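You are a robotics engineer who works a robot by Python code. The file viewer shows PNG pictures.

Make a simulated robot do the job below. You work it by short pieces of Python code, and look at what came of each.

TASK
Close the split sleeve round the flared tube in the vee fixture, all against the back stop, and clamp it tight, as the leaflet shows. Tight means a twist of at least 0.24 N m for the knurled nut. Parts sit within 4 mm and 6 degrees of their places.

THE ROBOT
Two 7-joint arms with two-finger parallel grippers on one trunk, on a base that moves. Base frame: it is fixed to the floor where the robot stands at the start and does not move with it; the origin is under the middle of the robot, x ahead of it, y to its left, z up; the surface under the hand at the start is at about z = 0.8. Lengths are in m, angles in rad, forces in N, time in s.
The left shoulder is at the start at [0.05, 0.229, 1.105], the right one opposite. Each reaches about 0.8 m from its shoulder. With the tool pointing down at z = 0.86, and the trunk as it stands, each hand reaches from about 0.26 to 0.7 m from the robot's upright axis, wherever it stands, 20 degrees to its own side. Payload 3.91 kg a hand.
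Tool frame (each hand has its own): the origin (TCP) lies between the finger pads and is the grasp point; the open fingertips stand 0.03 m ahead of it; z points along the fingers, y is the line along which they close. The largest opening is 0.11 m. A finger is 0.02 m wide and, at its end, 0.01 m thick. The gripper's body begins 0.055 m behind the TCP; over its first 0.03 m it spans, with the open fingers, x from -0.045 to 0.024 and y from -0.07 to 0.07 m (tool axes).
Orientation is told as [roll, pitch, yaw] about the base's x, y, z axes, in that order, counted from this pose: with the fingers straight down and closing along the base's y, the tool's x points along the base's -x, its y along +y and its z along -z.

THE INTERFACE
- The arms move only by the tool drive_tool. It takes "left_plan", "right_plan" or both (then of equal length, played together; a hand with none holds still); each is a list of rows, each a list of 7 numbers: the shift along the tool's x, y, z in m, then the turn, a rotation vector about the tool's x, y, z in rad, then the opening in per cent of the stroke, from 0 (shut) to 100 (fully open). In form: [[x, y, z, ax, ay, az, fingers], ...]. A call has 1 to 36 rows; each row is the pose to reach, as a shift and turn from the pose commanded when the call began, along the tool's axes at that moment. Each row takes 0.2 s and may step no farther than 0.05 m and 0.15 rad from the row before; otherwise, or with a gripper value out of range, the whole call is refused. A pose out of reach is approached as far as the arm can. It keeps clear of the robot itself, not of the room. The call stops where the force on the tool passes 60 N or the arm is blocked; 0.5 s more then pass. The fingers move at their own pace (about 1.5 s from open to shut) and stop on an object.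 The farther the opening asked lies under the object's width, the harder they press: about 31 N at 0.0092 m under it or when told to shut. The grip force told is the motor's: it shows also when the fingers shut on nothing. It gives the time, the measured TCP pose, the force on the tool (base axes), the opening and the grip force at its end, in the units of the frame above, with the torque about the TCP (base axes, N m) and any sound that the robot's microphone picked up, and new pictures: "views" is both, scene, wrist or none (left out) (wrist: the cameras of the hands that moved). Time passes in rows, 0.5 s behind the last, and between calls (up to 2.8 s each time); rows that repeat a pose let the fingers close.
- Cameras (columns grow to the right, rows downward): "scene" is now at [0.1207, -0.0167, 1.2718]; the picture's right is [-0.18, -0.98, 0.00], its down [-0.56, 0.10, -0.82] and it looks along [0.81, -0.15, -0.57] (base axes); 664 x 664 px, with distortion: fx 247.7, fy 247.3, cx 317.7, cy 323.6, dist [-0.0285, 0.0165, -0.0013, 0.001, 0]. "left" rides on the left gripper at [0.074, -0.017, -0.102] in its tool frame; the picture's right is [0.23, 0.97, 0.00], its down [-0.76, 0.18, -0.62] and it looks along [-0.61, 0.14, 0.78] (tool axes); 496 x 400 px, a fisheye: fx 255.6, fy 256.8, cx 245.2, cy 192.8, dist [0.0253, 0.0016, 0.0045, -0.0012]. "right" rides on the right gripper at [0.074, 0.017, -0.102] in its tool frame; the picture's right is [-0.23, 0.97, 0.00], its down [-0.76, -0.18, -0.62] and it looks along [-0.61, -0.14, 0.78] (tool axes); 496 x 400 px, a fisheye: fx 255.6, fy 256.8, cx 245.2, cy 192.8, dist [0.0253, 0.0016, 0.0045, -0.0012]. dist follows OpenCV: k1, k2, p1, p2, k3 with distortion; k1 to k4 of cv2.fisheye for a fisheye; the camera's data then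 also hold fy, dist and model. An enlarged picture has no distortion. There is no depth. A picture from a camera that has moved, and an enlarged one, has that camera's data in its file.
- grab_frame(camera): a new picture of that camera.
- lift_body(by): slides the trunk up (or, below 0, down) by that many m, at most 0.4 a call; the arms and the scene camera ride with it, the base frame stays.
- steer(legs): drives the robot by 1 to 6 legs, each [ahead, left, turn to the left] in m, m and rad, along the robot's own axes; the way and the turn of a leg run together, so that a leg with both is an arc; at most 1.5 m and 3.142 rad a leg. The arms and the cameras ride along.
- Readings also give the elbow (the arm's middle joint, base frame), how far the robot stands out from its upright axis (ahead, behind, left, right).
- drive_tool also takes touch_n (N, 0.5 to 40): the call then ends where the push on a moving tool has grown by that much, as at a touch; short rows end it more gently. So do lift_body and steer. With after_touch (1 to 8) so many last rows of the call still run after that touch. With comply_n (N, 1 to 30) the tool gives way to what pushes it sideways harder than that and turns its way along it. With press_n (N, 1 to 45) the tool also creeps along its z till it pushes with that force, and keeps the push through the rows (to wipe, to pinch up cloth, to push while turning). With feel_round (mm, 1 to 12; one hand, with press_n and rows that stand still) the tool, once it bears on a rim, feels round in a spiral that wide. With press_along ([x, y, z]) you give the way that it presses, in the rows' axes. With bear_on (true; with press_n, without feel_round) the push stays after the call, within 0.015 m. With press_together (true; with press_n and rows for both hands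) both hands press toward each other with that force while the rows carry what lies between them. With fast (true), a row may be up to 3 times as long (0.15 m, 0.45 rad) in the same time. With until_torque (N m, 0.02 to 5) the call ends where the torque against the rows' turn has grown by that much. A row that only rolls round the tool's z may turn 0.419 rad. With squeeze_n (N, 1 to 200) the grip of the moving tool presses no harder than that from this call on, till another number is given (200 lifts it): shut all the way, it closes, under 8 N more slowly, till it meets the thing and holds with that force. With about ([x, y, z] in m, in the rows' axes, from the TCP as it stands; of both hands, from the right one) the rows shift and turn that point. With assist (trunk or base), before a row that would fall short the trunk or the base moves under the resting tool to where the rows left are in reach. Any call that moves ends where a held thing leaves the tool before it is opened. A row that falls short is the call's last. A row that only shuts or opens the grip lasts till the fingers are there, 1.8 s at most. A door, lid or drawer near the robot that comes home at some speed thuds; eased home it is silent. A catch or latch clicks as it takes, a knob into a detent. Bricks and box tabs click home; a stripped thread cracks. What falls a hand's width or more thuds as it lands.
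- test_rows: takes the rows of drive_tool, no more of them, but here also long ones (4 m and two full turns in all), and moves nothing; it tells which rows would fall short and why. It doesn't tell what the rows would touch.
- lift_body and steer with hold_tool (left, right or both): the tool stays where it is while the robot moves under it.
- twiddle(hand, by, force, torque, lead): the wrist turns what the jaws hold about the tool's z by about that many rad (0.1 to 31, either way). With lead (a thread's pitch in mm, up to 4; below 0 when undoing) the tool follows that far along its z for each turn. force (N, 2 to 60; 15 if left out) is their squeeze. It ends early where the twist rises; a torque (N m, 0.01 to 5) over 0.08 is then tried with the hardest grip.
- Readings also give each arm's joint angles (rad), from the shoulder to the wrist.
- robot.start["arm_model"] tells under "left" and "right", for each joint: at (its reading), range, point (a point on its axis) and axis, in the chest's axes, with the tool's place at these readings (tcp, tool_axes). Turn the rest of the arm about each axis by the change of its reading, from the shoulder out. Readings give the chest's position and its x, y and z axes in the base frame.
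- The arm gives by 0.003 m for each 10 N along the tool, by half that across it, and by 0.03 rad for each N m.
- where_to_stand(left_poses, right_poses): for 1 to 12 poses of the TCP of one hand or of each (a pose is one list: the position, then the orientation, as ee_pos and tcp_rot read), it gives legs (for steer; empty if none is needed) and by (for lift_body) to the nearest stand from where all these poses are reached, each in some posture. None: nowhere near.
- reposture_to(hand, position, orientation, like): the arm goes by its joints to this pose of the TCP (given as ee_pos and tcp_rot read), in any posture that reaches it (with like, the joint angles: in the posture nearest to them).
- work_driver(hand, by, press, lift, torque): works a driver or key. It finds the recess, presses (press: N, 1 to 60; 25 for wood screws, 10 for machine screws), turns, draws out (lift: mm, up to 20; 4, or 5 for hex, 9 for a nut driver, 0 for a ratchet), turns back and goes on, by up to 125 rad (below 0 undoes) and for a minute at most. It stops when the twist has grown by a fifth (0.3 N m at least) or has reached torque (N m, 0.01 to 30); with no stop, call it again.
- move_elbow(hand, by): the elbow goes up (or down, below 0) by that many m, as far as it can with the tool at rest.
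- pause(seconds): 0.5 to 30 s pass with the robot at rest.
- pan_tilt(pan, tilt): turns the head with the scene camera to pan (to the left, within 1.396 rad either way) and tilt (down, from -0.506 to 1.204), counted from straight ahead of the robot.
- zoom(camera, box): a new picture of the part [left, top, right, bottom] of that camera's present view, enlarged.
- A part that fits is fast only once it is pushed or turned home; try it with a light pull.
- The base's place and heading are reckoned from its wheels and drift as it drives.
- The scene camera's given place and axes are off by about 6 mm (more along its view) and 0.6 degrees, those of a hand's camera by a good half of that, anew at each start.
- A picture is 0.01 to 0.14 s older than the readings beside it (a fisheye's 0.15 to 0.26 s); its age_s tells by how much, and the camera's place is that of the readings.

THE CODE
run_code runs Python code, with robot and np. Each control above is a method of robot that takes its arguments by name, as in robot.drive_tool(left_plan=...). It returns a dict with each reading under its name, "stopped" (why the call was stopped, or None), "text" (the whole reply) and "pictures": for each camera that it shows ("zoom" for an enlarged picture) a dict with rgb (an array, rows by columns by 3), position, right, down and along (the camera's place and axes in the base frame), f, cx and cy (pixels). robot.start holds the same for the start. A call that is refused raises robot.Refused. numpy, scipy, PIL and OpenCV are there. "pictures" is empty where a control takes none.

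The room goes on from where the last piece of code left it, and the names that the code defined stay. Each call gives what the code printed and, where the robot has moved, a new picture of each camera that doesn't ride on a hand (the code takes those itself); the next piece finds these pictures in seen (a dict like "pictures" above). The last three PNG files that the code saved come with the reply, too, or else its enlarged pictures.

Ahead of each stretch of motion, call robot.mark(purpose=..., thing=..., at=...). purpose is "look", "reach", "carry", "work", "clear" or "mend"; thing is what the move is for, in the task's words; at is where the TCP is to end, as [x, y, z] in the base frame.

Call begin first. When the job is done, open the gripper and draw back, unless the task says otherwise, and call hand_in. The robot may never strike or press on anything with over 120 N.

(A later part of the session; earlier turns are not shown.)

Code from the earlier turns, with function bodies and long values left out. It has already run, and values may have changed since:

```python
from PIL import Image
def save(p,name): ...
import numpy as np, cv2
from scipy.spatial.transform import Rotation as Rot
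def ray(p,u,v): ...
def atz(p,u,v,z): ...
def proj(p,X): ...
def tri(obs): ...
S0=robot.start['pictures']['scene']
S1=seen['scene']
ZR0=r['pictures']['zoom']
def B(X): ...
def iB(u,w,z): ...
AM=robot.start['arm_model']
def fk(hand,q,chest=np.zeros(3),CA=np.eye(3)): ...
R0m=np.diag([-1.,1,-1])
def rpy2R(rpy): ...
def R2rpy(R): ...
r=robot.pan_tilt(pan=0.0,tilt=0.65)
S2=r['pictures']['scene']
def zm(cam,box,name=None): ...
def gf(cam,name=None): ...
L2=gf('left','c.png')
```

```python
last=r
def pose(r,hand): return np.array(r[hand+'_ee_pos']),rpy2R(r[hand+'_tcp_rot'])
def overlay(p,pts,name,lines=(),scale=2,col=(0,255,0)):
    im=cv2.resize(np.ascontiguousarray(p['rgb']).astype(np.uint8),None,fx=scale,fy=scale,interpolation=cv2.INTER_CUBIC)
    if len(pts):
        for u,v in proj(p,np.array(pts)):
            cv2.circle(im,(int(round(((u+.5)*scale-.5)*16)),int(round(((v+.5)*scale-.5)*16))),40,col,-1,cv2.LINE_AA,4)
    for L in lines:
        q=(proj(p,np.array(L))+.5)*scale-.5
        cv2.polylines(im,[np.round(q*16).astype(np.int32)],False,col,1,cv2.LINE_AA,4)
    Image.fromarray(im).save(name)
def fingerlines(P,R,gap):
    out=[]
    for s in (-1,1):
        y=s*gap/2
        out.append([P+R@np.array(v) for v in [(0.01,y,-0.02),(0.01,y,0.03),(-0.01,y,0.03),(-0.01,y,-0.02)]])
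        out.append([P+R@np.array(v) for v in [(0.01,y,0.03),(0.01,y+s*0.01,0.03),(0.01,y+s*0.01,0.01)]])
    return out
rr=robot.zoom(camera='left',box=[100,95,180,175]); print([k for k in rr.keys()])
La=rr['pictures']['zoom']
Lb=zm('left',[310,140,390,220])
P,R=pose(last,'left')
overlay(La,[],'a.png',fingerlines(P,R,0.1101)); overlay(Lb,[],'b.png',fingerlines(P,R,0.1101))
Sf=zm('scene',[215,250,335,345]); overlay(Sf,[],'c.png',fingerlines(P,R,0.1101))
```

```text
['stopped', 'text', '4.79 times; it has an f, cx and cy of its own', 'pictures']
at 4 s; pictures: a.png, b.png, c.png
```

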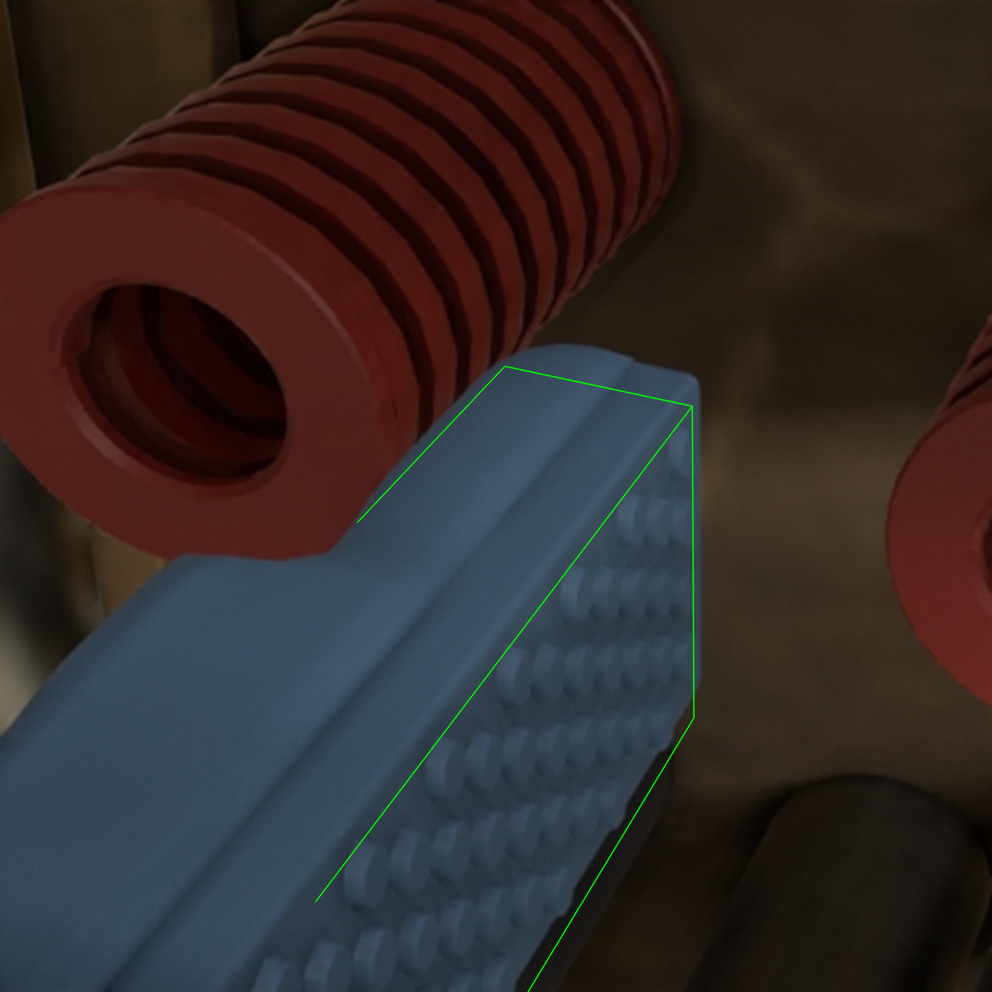

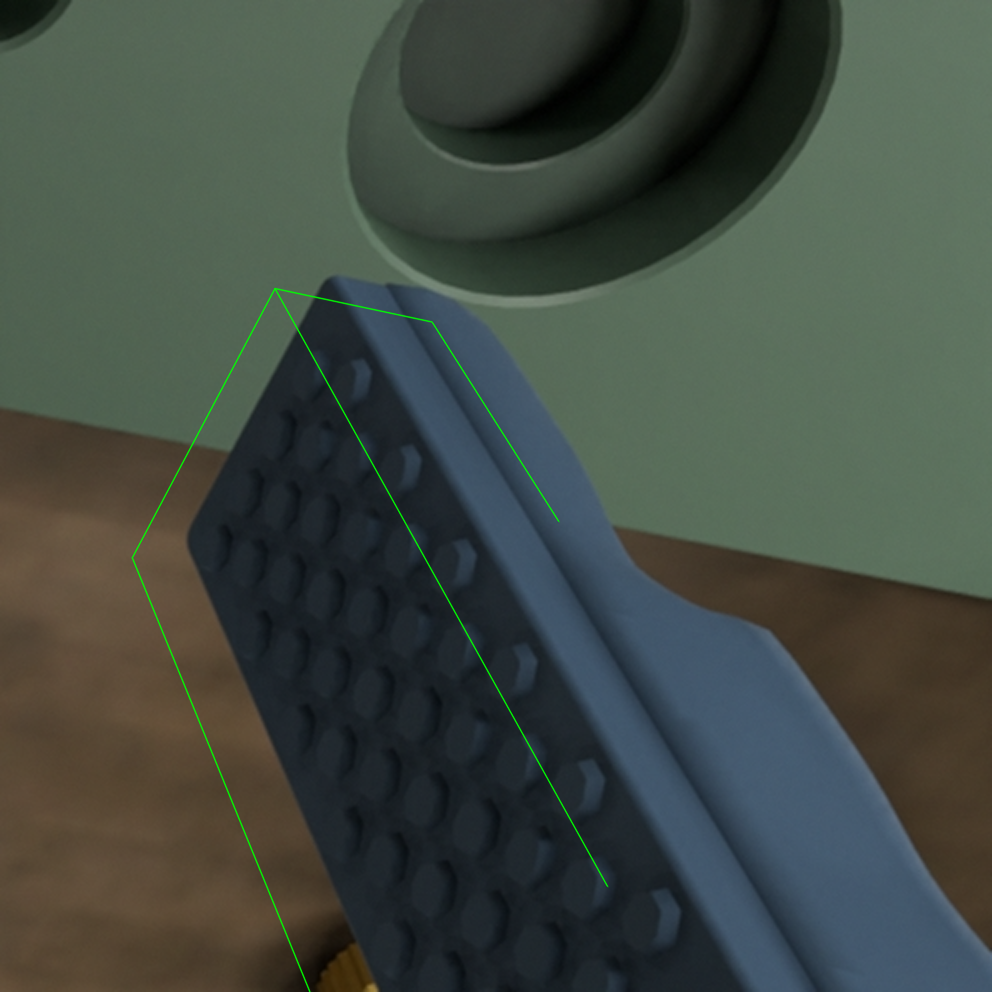

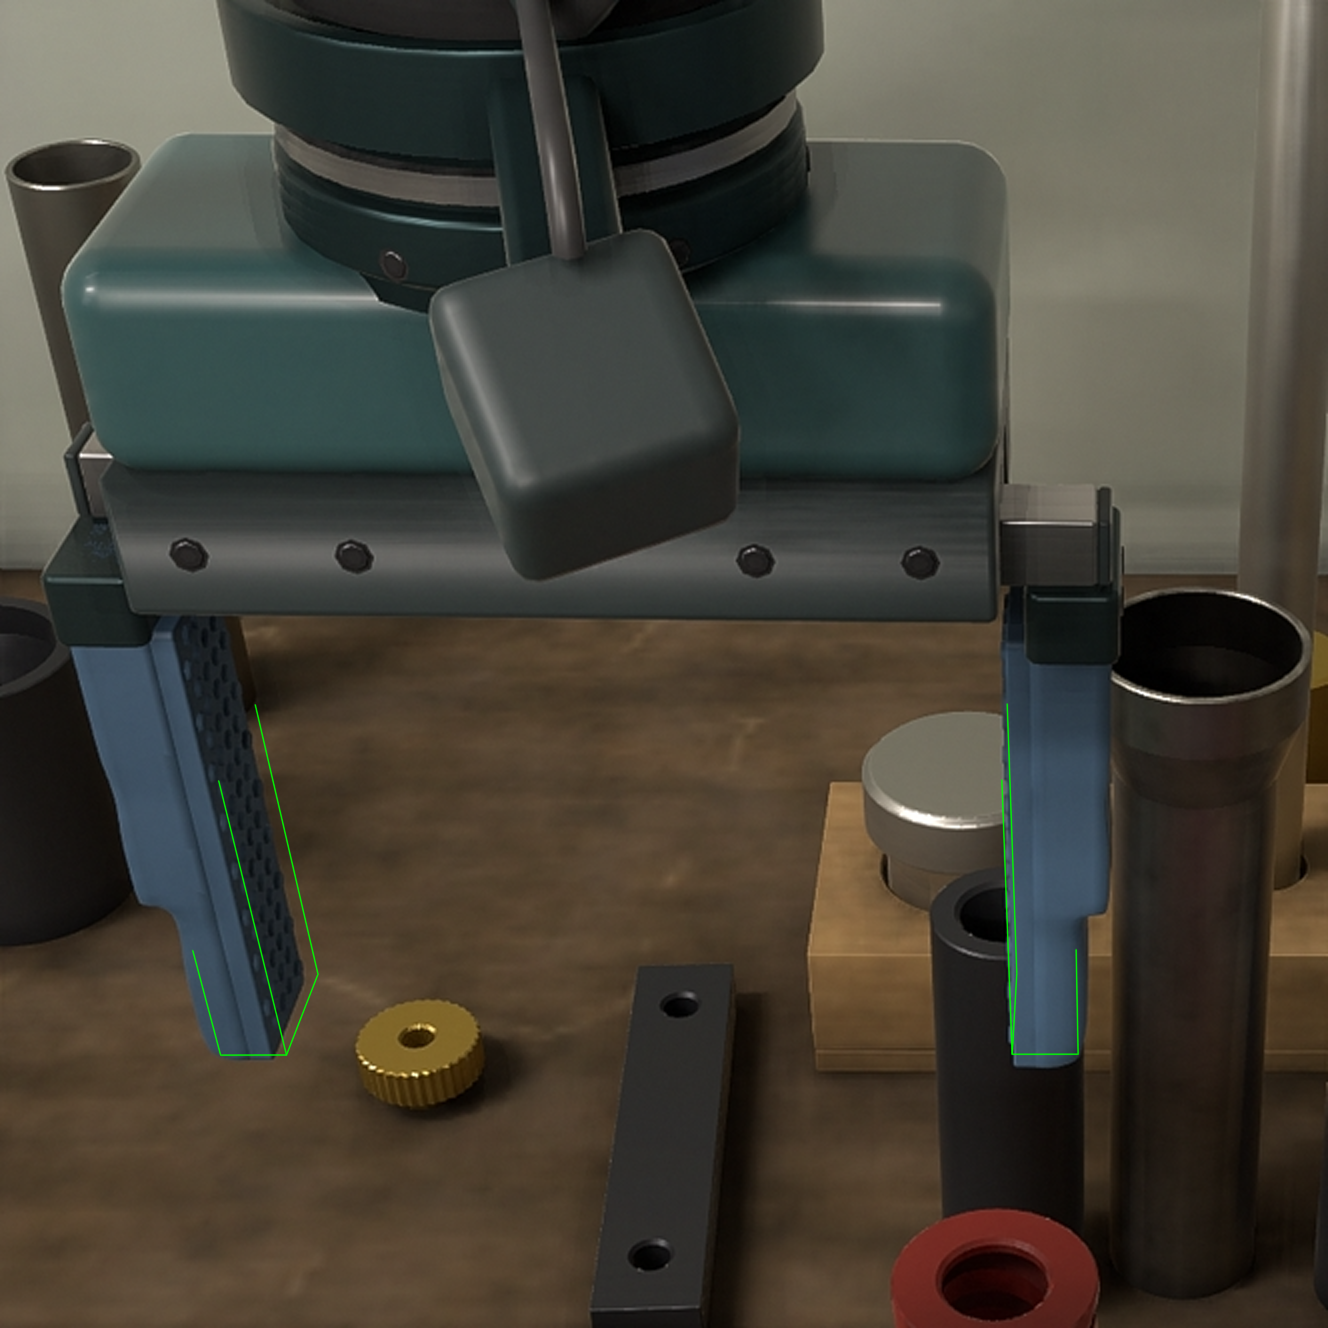

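```python
R2=gf('right')
def box_at(p,X,half):
    u,v=proj(p,X)[0]; return [int(u-half),int(v-half),int(u+half),int(v+half)]
Xs=iB(0.62,-0.175,0.83)
print(box_at(R2,Xs,55),box_at(L2,Xs,50),box_at(S2,Xs,50))
R2s=zm('right',box_at(R2,Xs,58)); S2s=zm('scene',box_at(S2,Xs,45)); L2s=zm('left',[5,45,130,170])
overlay(R2s,[],'a.png');overlay(S2s,[],'b.png');overlay(L2s,[],'c.png')
```

```text
[268, 98, 378, 208] [11, 68, 111, 168] [342, 312, 442, 412]
at 4 s; pictures: a.png, b.png, c.png
```

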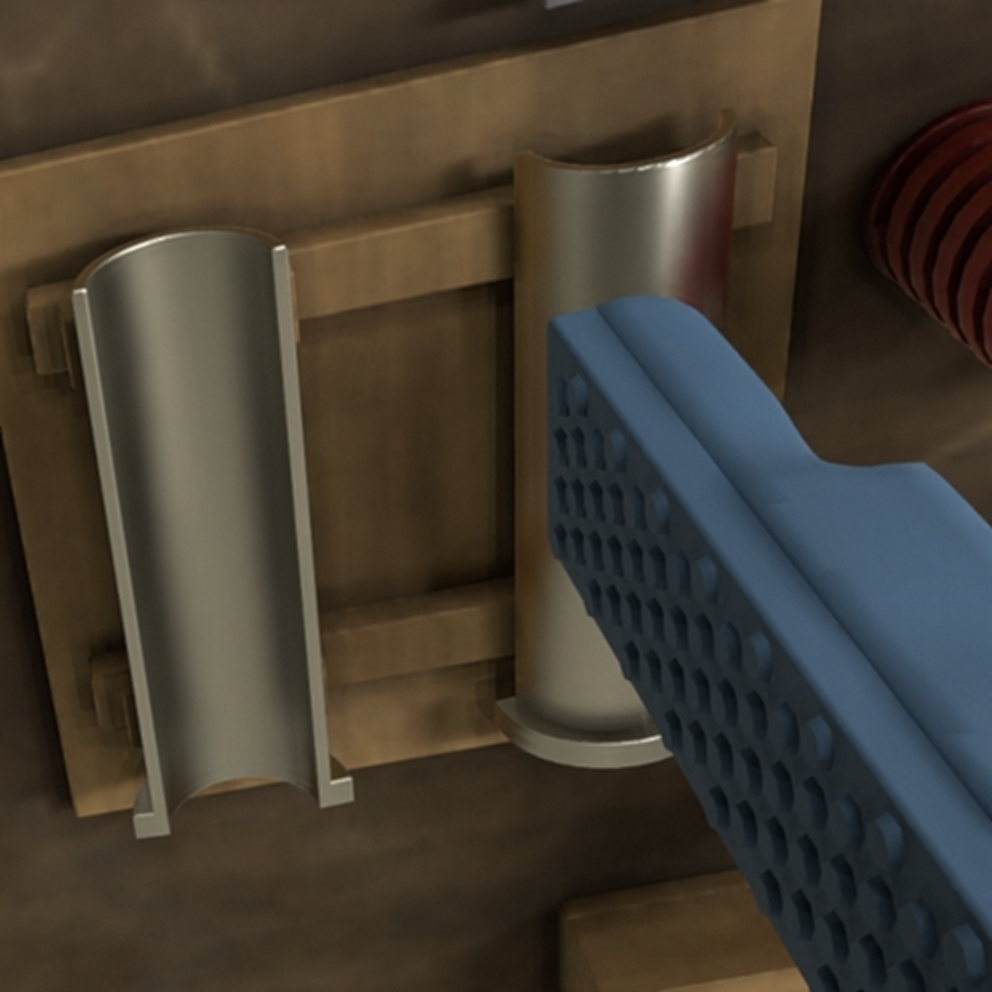

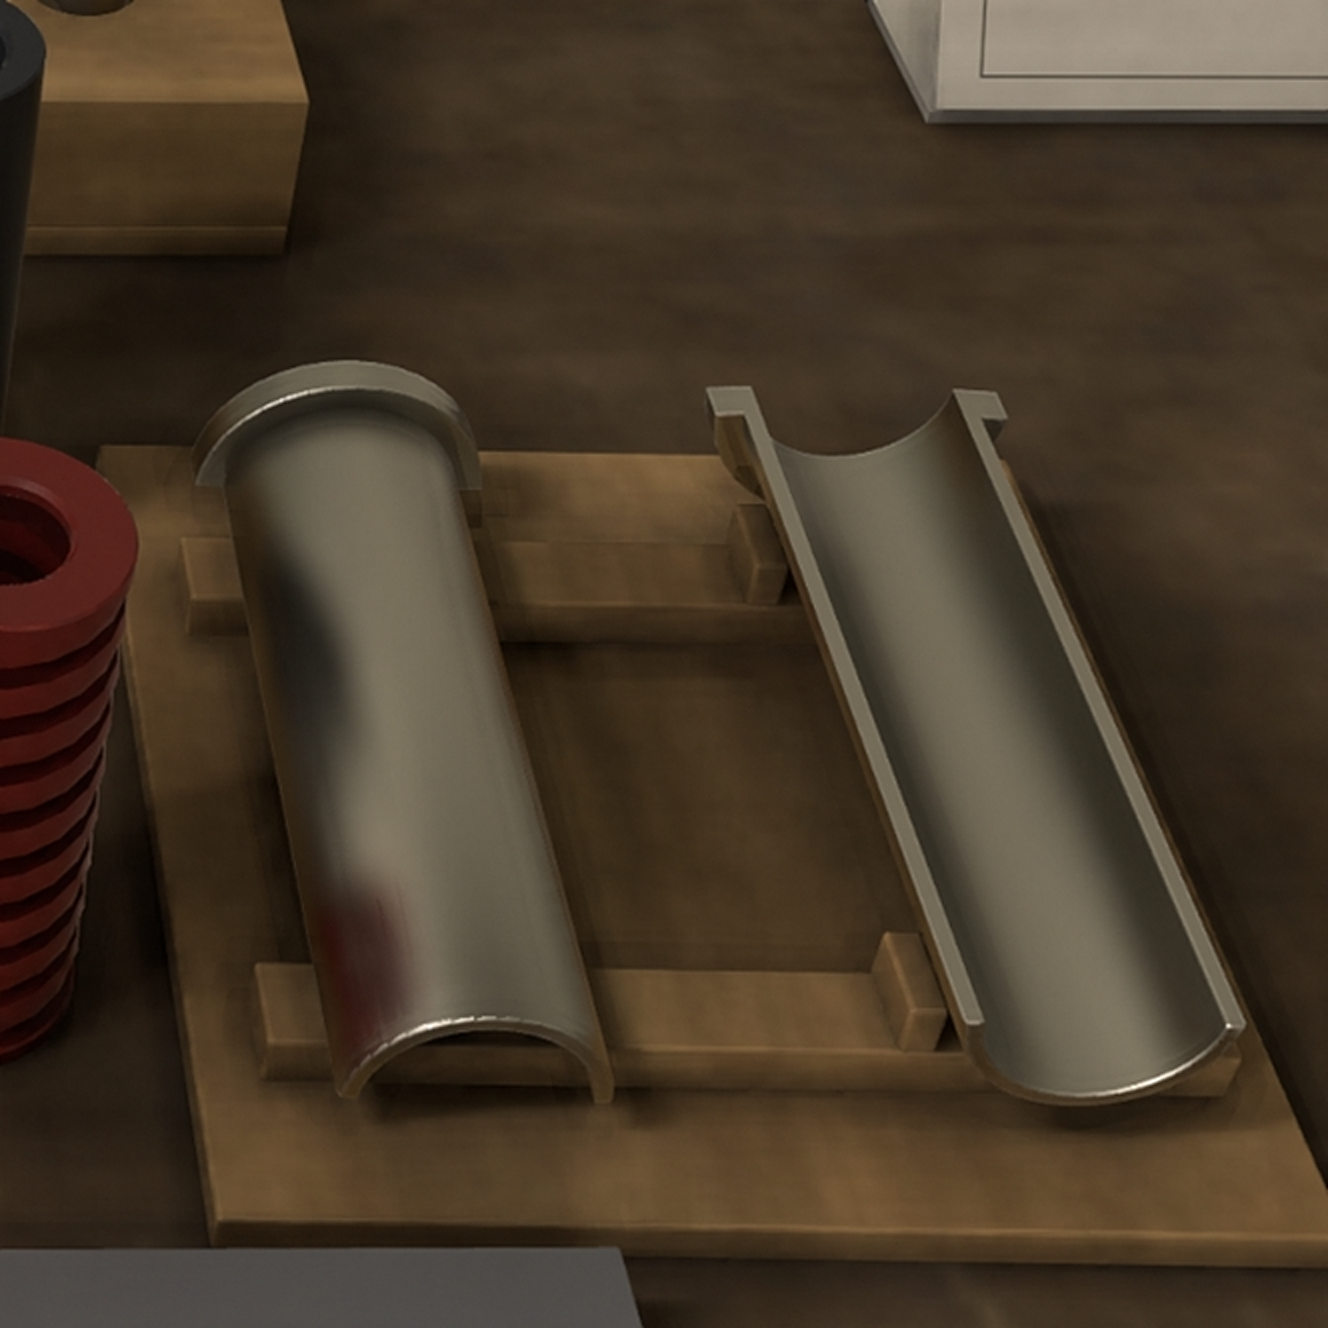

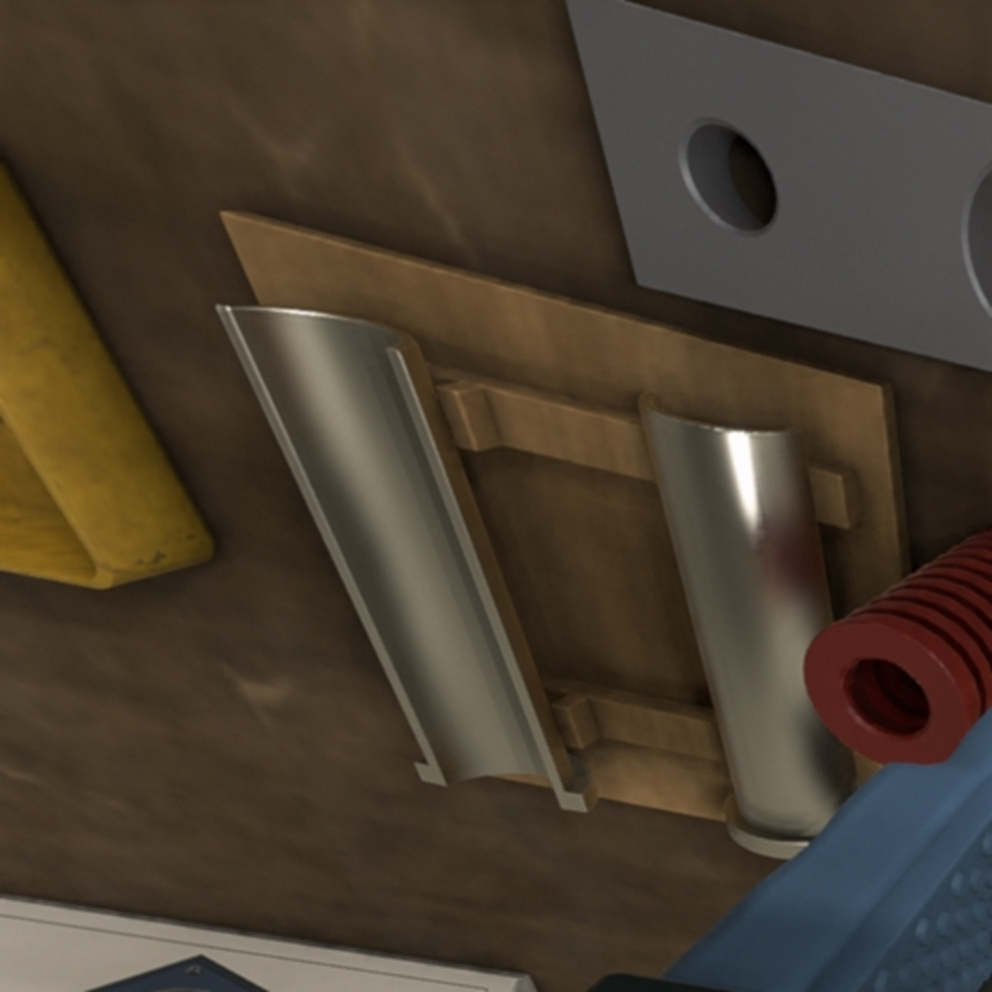

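```python
P,R=pose(last,'right')
Ra=zm('right',[110,150,190,230]); overlay(Ra,[],'a.png',fingerlines(P,R,0.1102))
Sg=zm('scene',[460,255,620,345]); overlay(Sg,[],'b.png',fingerlines(P,R,0.1102))
L2b=zm('left',[215,95,415,240]); overlay(L2b,[],'c.png')
```

```text
at 4 s; pictures: a.png, b.png, c.png
```

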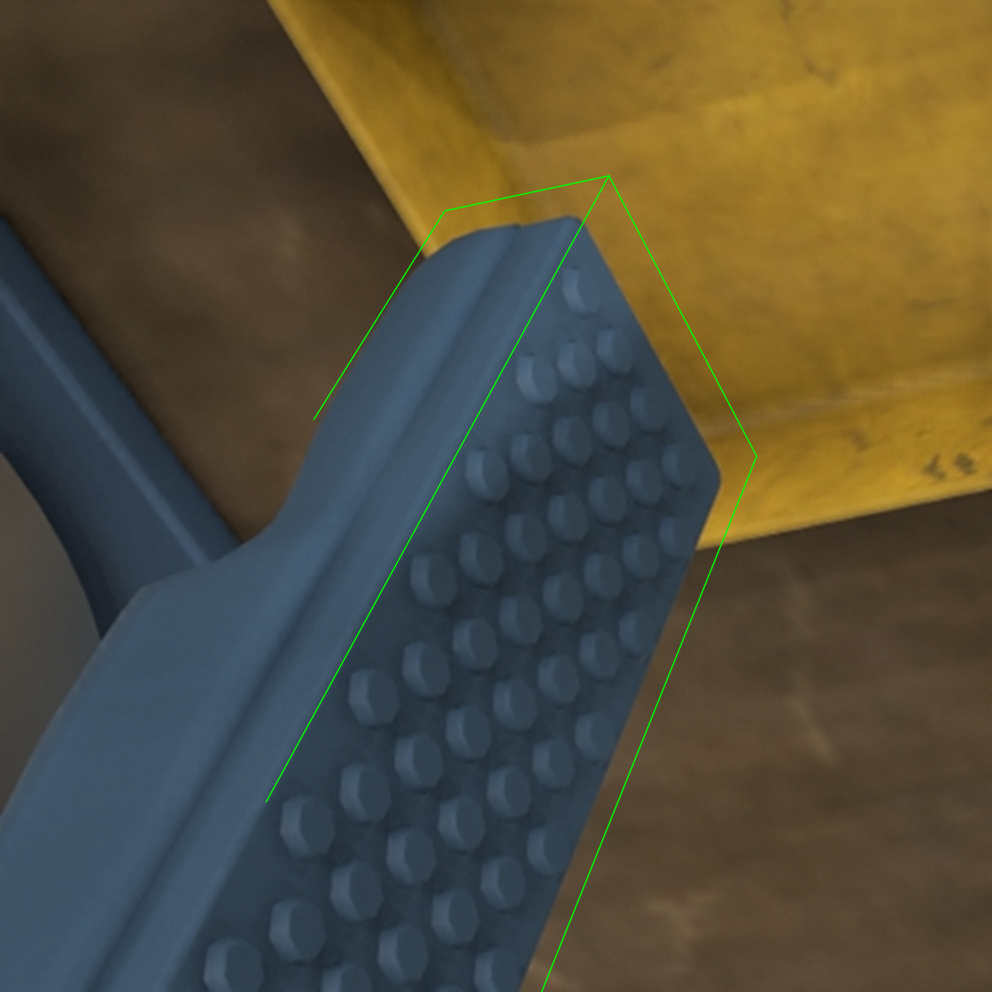

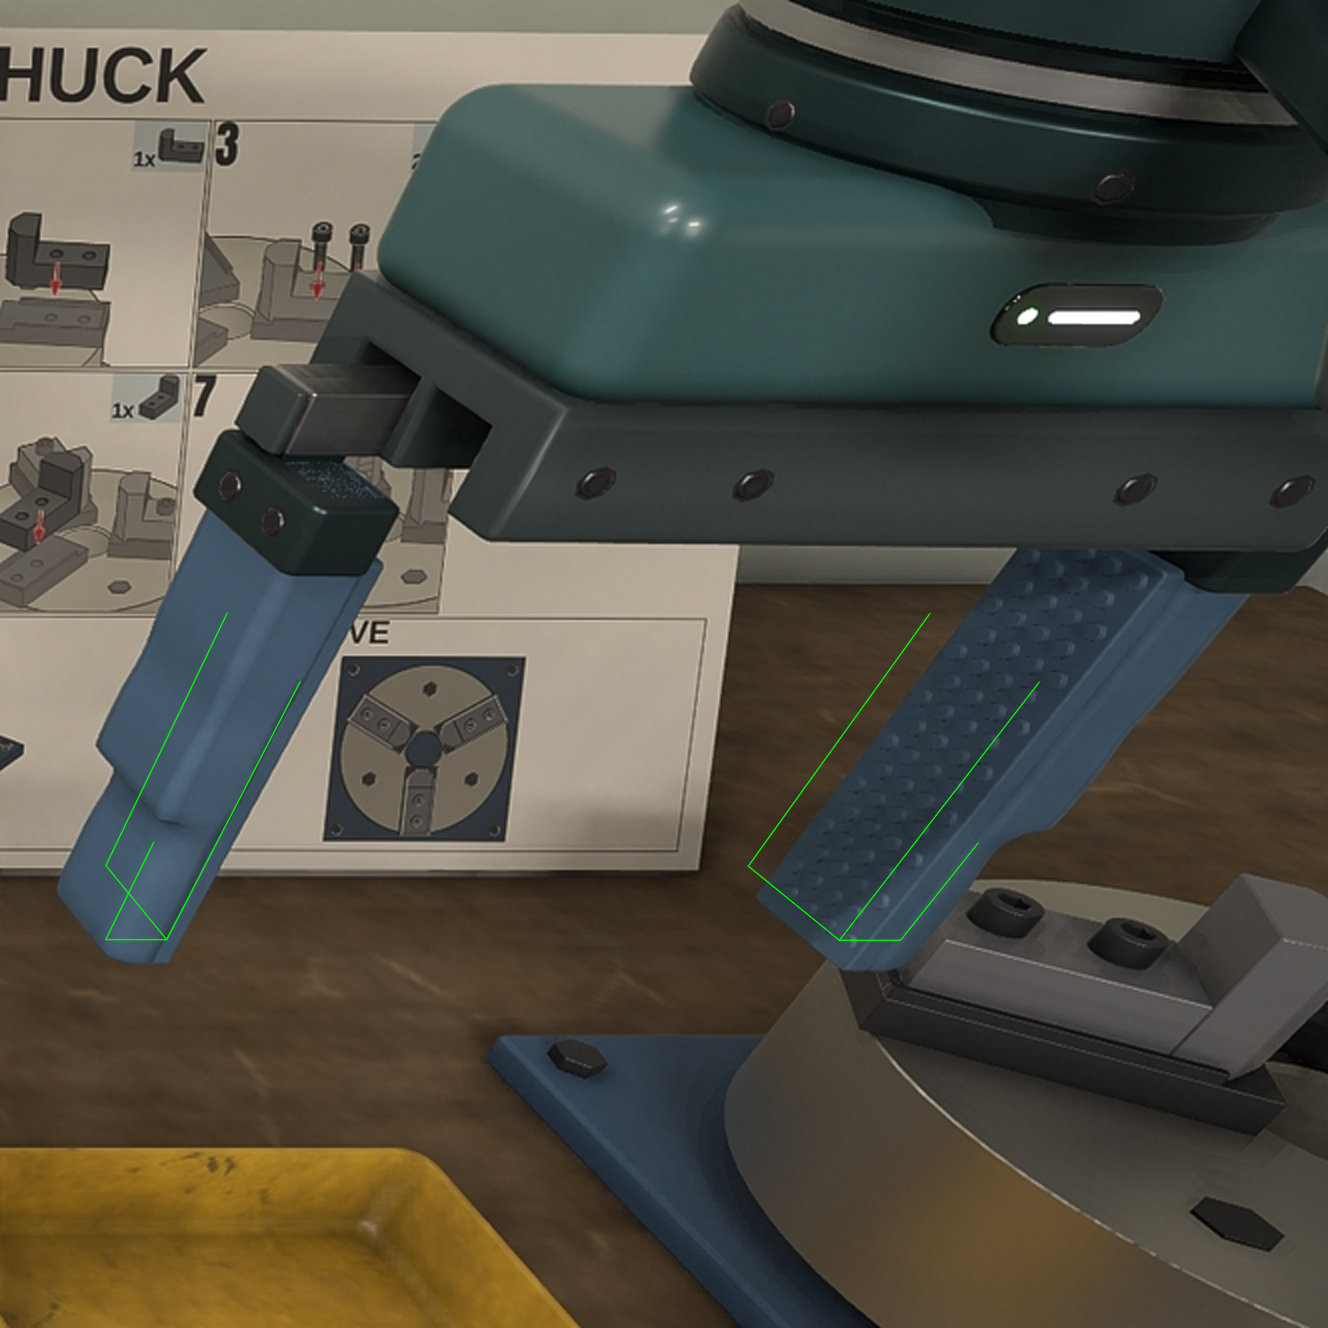

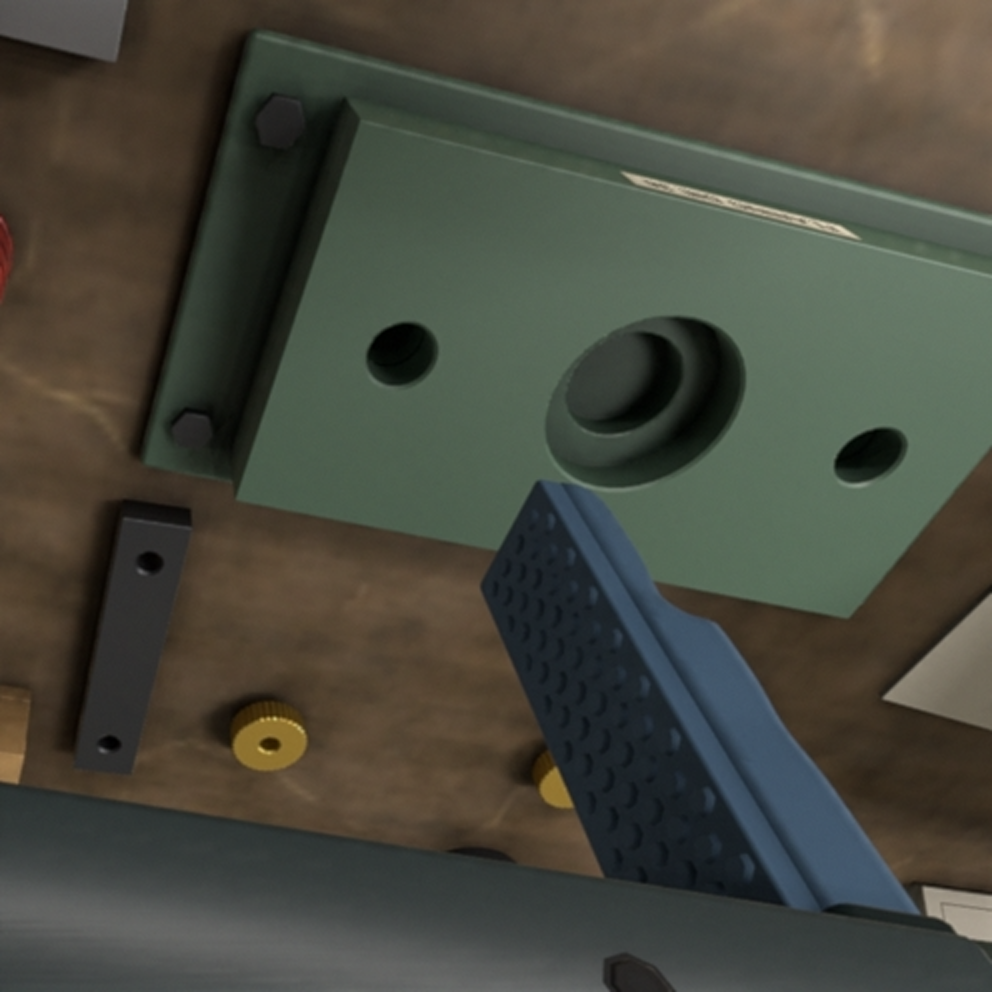

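```python
S2d=zm('scene',[150,310,290,420]); overlay(S2d,[],'a.png')
S2p=zm('scene',[280,335,410,440]); overlay(S2p,[],'b.png')
R2p=zm('right',[335,60,475,180]); overlay(R2p,[],'c.png')
```

```text
at 4 s; pictures: a.png, b.png, c.png
```

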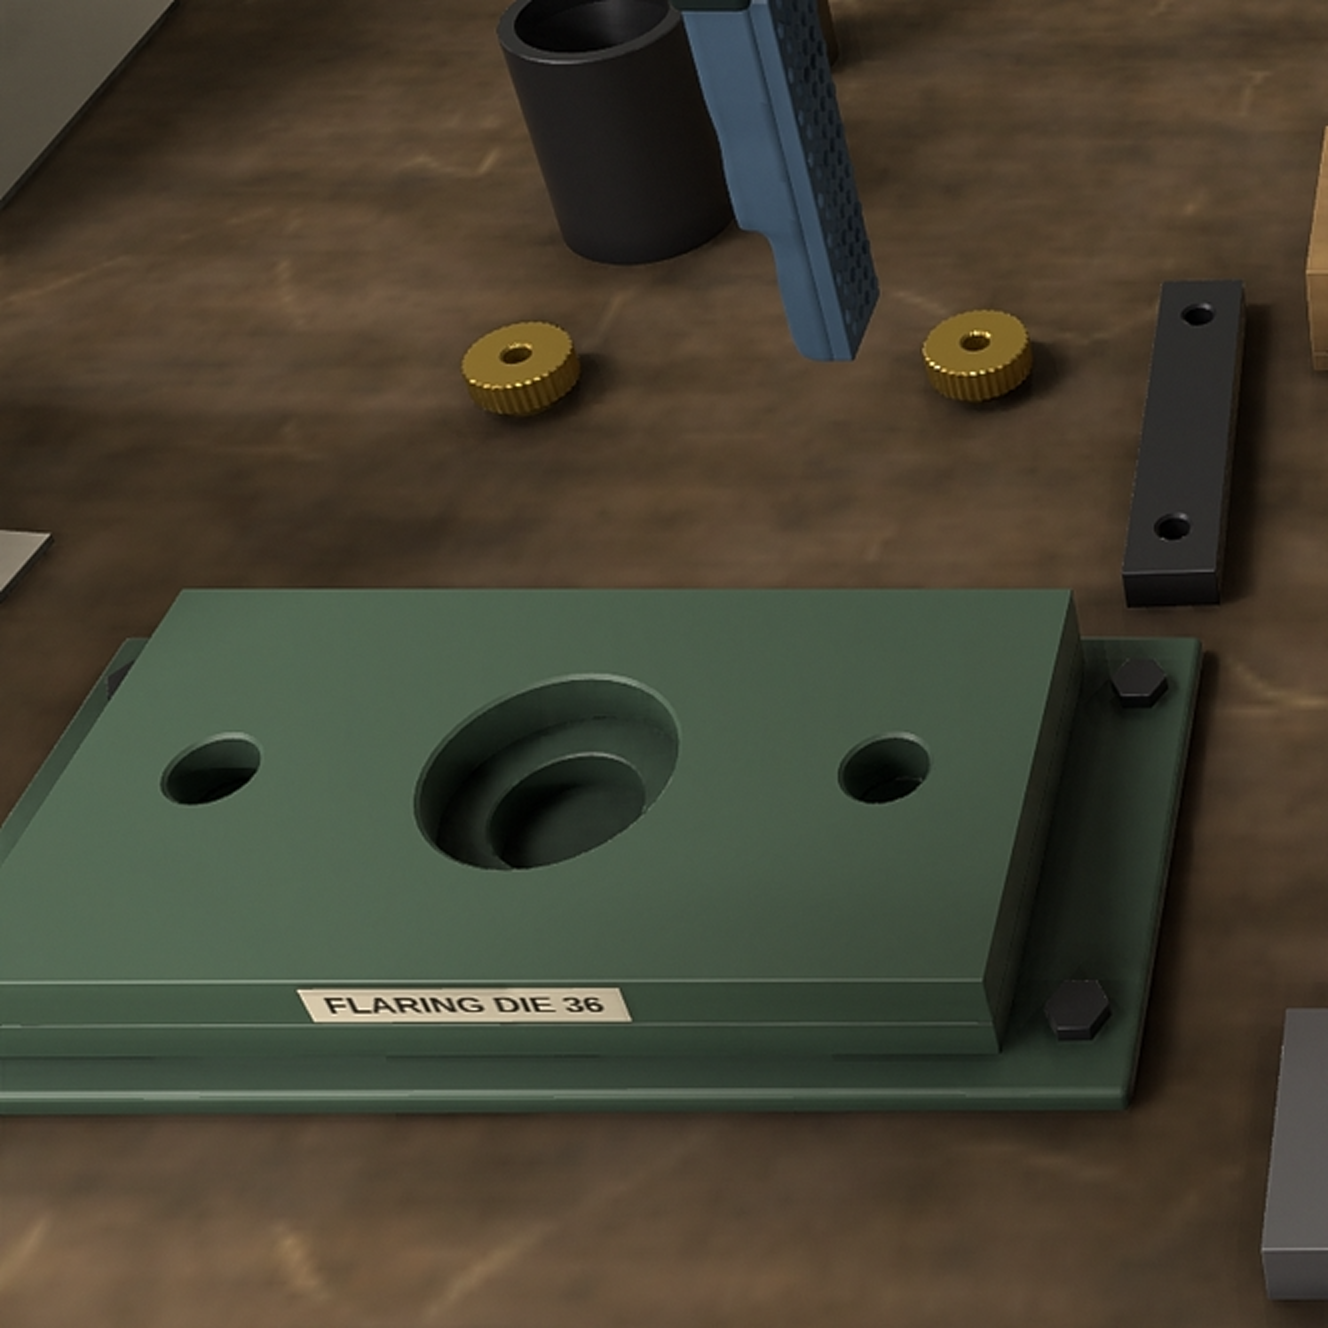

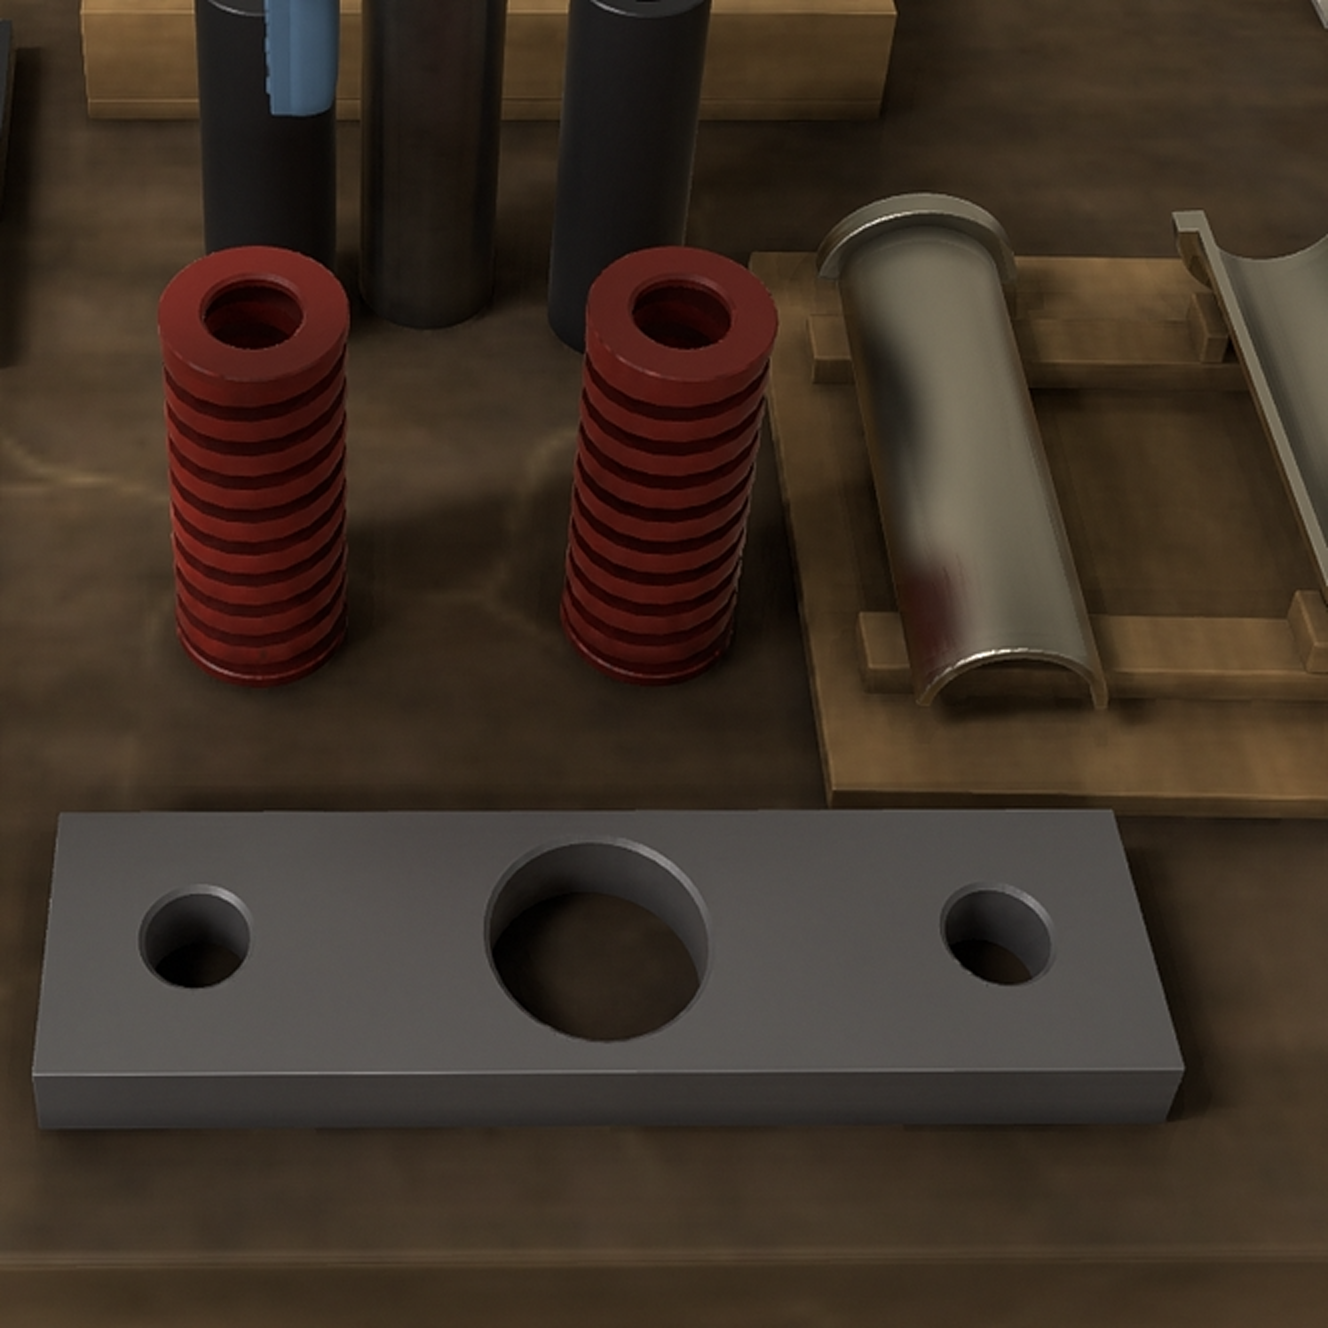

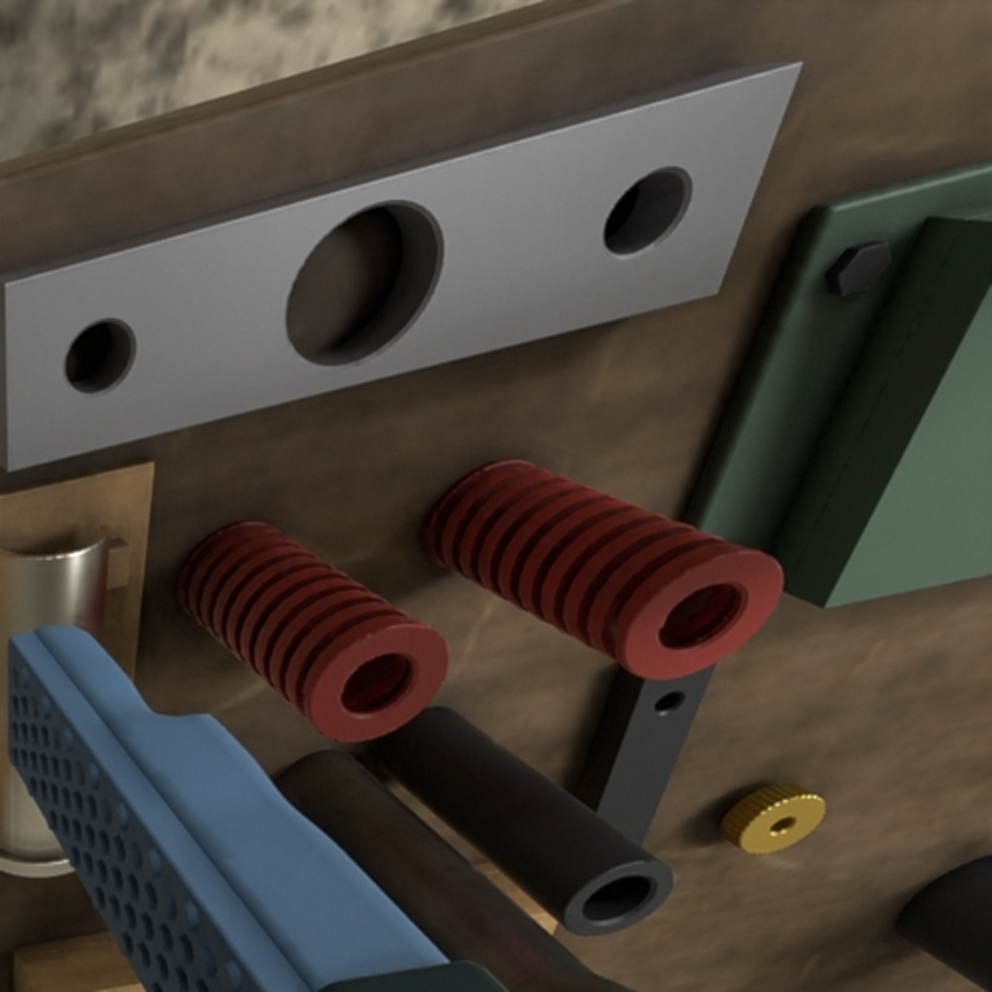

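```python
from scipy.optimize import least_squares
CAL={c:np.zeros(6) for c in ('scene','left','right')}
def corr(p,cam,cal=None):
    c=CAL[cam] if cal is None else cal
    M=np.stack([p['right'],p['down'],p['along']],1).astype(float)
    u,s,vt=np.linalg.svd(M); M=u@vt
    M2=M@Rot.from_rotvec(c[3:]).as_matrix()
    q=dict(p); q['position']=np.array(p['position'])+M@c[:3]; q['right'],q['down'],q['along']=M2.T
    return q
def h(u,v,s=2): return ((u+.5)/s-.5,(v+.5)/s-.5)
OBS=[] # (name,cam,pic,u,v)
def add(name,cam,pic,u,v,s=2): OBS.append((name,cam,pic)+h(u,v,s))
for n,l in dict(
 sNR=[('right',R2s,74,290),('scene',S2s,1245,1027),('left',L2s,217,305)],
 sNL=[('right',R2s,286,246),('scene',S2s,967,1025),('left',L2s,399,347)],
 sFR=[('right',R2s,136,838),('scene',S2s,997,392),('left',L2s,420,781)],
 sFL=[('right',R2s,354,800),('scene',S2s,706,387),('left',L2s,587,811)],
 pFR=[('scene',S2p,1113,810),('right',R2p,7,471),('left',L2s,637,283)],
 pFL=[('scene',S2p,60,813),('right',R2p,718,294),('left',L2b,116,60)],
 pNL=[('scene',S2p,33,1075),('right',R2p,802,62)],
 pNR=[('scene',S2p,1184,1069),('right',R2p,5,283)],
 pHR=[('scene',S2p,998,934),('right',R2p,100,355),('left',L2s,728,176)],
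 dFR=[('scene',S2d,1072,590),('left',L2b,237,500),('right',R2p,826,607)],
 dFL=[('scene',S2d,183,590),('left',L2b,848,617)],
 dNR=[('scene',S2d,983,980),('left',L2b,359,119)],
 dHR=[('scene',S2d,884,767),('left',L2b,402,353)],
 dHL=[('scene',S2d,211,768),('left',L2b,871,457)],
 stN=[('scene',S2d,1172,526),('left',L2b,150,563),('right',R2p,669,702)],
 stF=[('scene',S2d,1197,314),('left',L2b,109,744)],
 nutR=[('scene',S2d,975,341),('left',L2b,269,744),('right',R2p,783,826)],
 sprR=[('scene',S2p,682,312),('right',R2p,377,682),('left',L2s,887,695)],
 sprL=[('scene',S2p,253,313),('right',R2p,700,615)],
 ).items():
    for c,p,u,v in l: add(n,c,p,u,v)
TOBS=[] # (kind,sx,sy,P,R,gap,cam,pic,u,v)
PL,RL=pose(last,'left');PR,RR=pose(last,'right')
def addt(kind,sx,sy,P,R,gap,cam,pic,u,v,s=2): TOBS.append((kind,sx,sy,P,R,gap,cam,pic)+h(u,v,s))
for a in [(1,-1,'left',La,700,378),(-1,-1,'left',La,702,692),(1,1,'left',Lb,331,273),(-1,1,'left',Lb,185,543),(1,1,'scene',Sf,275,1060),(-1,1,'scene',Sf,305,983),(1,-1,'scene',Sf,1014,1066)]:
    addt('tip',a[0],a[1],PL,RL,0.1101,*a[2:])
for a in [(1,-1,'right',Ra,578,213),(-1,-1,'right',Ra,723,478),(1,1,'right',R2s,549,319),(-1,1,'right',R2s,550,554),(1,1,'scene',Sg,167,963),(1,-1,'scene',Sg,843,972),(-1,-1,'scene',Sg,755,897)]:
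    addt('tip',a[0],a[1],PR,RR,0.1102,*a[2:])
for (k,sy),a,b,c,d in zip([('so',1),('si',1),('si',-1),('so',-1)],[(188,554),(354,556),(755,560),(920,562)],[(596,483),(753,484),(1136,488),(1292,491)],[(409,274),(357,272),(166,247),(86,229)],[(397,241),(321,258),(141,280),(91,282)]):
    addt(k,0,sy,PL,RL,0,'scene',Sf,*a);addt(k,0,sy,PR,RR,0,'scene',Sg,*b)
    addt(k,0,sy,PL,RL,0,'left',L2,*c,s=1);addt(k,0,sy,PR,RR,0,'right',R2,*d,s=1)
def angres(p,X,u,v):
    o,d=ray(p,u,v); e=X-o; n=np.linalg.norm(e); 
    return np.cross(d,e/n), n
def BA(verbose=True):
    global CAL,PTS,GEO
    names=sorted({o[0] for o in OBS})
    X0=[tri([(corr(o[2],o[1]),o[3],o[4]) for o in OBS if o[0]==n])[0] for n in names]
    g0=np.array([0.01,0.001,0.03,0.024,-0.06,0.05,0.027])
    cams=['scene','left','right']
    # precompute rays in the camera frame
    def cr(p,u,v):
        o,d=ray(p,u,v);M=np.stack([p['right'],p['down'],p['along']],1).astype(float);uu,s,vt=np.linalg.svd(M);M=uu@vt
        return o,M,M.T@d
    A=[(names.index(o[0]),cams.index(o[1]))+cr(*o[2:]) for o in OBS]
    T=[t[:6]+(cams.index(t[6]),)+cr(*t[7:]) for t in TOBS]
    def f(x,detail=False):
        cal=x[:18].reshape(3,6);g=x[18:25];X=x[25:].reshape(-1,3);Rc=[Rot.from_rotvec(c[3:]).as_matrix() for c in cal]
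        res=[];det=[]
        def one(P,ci,o,M,dc,sig0):
            e=P-(o+M@cal[ci][:3]);n=np.linalg.norm(e);r=np.cross(M@Rc[ci]@dc,e)
            det.append(np.linalg.norm(r)); return r/np.hypot(sig0,0.0008*n)
        for i,ci,o,M,dc in A: res.append(one(X[i],ci,o,M,dc,0.0003))
        for k,sx,sy,P,R,gap,ci,o,M,dc in T:
            v={'tip':[sx*g[0],sy*(gap/2+g[1]),g[2]],'so':[g[3],sy*g[5],g[4]],'si':[g[3],sy*g[6],g[4]]}[k]
            res.append(one(P+R@np.array(v),ci,o,M,dc,0.0002 if ci else 0.0005))
        if detail: return det
        res.append((cal/np.array([[.006]*3+[.01]*3,[.003]*3+[.006]*3,[.003]*3+[.006]*3])).ravel())
        res.append((g-g0)/np.array([.0005,.001,.0005,.01,.02,.02,.02]))
        return np.concatenate(res)
    x0=np.concatenate([np.concatenate([CAL[c] for c in cams]),g0,np.ravel(X0)])
    s=least_squares(f,x0,loss='soft_l1',x_scale=0.001)
    CAL={c:s.x[6*i:6*i+6] for i,c in enumerate(cams)};GEO=s.x[18:25]
    PTS={n:s.x[25+3*i:28+3*i] for i,n in enumerate(names)}
    det=np.array(f(s.x,True))*1000
    if verbose:
        print(CAL,GEO); print('res mm mean',det.mean(),'max',det.max())
        lab=[o[:2] for o in OBS]+[t[:3]+(t[6],) for t in TOBS]
        print([(lab[i],round(det[i],1)) for i in np.argsort(-det)[:6]])
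BA()
for n,X in PTS.items(): print(n,X,B(X))
```

```text
{'scene': array([-0.0034, -0.0028,  0.0025, -0.0024,  0.0085, -0.0094]), 'left': array([-0.0011,  0.0005,  0.0016, -0.0035, -0.004 , -0.002 ]), 'right': array([ 0.0015, -0.0032, -0.0028, -0.012 ,  0.0032,  0.0039])} [ 0.0099  0.0008  0.03    0.0238 -0.0641  0.0458  0.0252]
res mm mean 0.20628217831040113 max 0.7910873466009198
[(('tip', -1, 1, 'scene'), np.float64(0.8)), (('sprR', 'scene'), np.float64(0.7)), (('tip', -1, 1, 'right'), np.float64(0.7)), (('dFR', 'scene'), np.float64(0.6)), (('sNL', 'right'), np.float64(0.6)), (('sFR', 'scene'), np.float64(0.4))]
dFL [0.6901 0.2341 0.8369] [0.6294 0.3674 0.8369]
dFR [0.6467 0.01   0.837 ] [0.6317 0.1392 0.837 ]
dHL [0.6251 0.2116 0.8374] [0.5701 0.3324 0.8374]
dHR [0.5935 0.0548 0.8386] [0.5705 0.1724 0.8386]
dNR [0.53   0.0321 0.8361] [0.5129 0.1374 0.8361]
nutR [0.7784 0.0368 0.819 ] [0.7553 0.1918 0.819 ]
pFL [ 0.5209 -0.0324  0.8203] [0.5169 0.0725 0.8203]
pFR [ 0.4792 -0.248   0.8201] [ 0.5192 -0.1471  0.8201]
pHR [ 0.4563 -0.213   0.8205] [ 0.4897 -0.1174  0.8205]
pNL [ 0.4649 -0.0216  0.8195] [0.4598 0.0718 0.8195]
pNR [ 0.423  -0.2367  0.8195] [ 0.4618 -0.1473  0.8195]
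sFL [ 0.6314 -0.3304  0.8391] [ 0.6847 -0.1974  0.8391]
sFR [ 0.6204 -0.3812  0.8395] [ 0.6841 -0.2494  0.8395]
sNL [ 0.494  -0.306   0.8381] [ 0.5453 -0.201   0.8381]
sNR [ 0.4855 -0.3461  0.8387] [ 0.5449 -0.242   0.8387]
sprL [ 0.5778 -0.0839  0.8995] [0.5829 0.0334 0.8995]
sprR [ 0.5604 -0.1722  0.8995] [ 0.5836 -0.0566  0.8995]
stF [ 0.7832 -0.0309  0.816 ] [0.7735 0.1264 0.816 ]
stN [ 0.6889 -0.0169  0.8149] [0.6783 0.1213 0.8149]
at 4 s; pictures: none, as the robot has not moved
```

```python
def circ(C,r,ax=(0,0,1),n=48):
    ax=np.array(ax,float);ax/=np.linalg.norm(ax);a=np.cross(ax,[1,0,0] if abs(ax[0])<.9 else [0,1,0]);a/=np.linalg.norm(a);b=np.cross(ax,a)
    t=np.linspace(0,2*np.pi,n+1);return np.array(C)+r*(np.outer(np.cos(t),a)+np.outer(np.sin(t),b))
c=corr(Sf,'scene')
f0=atz(c,*h(1183,1296),0.8); 
for ztab in (0.8,0.801):
    f0=atz(c,*h(1183,1296),ztab); print(B(f0))
l=atz(c,*h(1112,1250),0.8);r_=atz(c,*h(1255,1250),0.8);print(B(l),B(r_),np.linalg.norm(l-r_))
for z in (0.97,0.975,0.98,0.985):
    a=atz(c,*h(1211,701),z);b=atz(c,*h(1211,588),z);e=atz(c,*h(1311,645),z);print(z,B((a+b)/2),np.linalg.norm(a-b),B(e))
# table height from grey plate's lower corners
c2=corr(S2p,'scene')
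for n,(u,v) in dict(pNL=(40,1129),pNR=(1168,1121)).items():
    o,d=ray(c2,*h(u,v)); X=PTS[n]; t=((X-o)[:2]@d[:2])/(d[:2]@d[:2]); print(n,(o+t*d)[2])
```

```text
[ 0.6809 -0.0068  0.8   ]
[ 0.6799 -0.0068  0.801 ]
[0.6969 0.0106 0.8   ] [ 0.6973 -0.025   0.8   ] 0.03553988427869598
0.97 [ 0.7049 -0.0093  0.97  ] 0.046574265721201276 [ 0.7043 -0.0306  0.97  ]
0.975 [ 0.6965 -0.009   0.975 ] 0.045795377381670575 [ 0.6959 -0.0299  0.975 ]
0.98 [ 0.6881 -0.0086  0.98  ] 0.045016489042139764 [ 0.6876 -0.0292  0.98  ]
0.985 [ 0.6797 -0.0083  0.985 ] 0.04423760070260918 [ 0.6792 -0.0285  0.985 ]
pNL 0.8001851188795601
pNR 0.8013864149855057
at 4 s; pictures: none, as the robot has not moved
```

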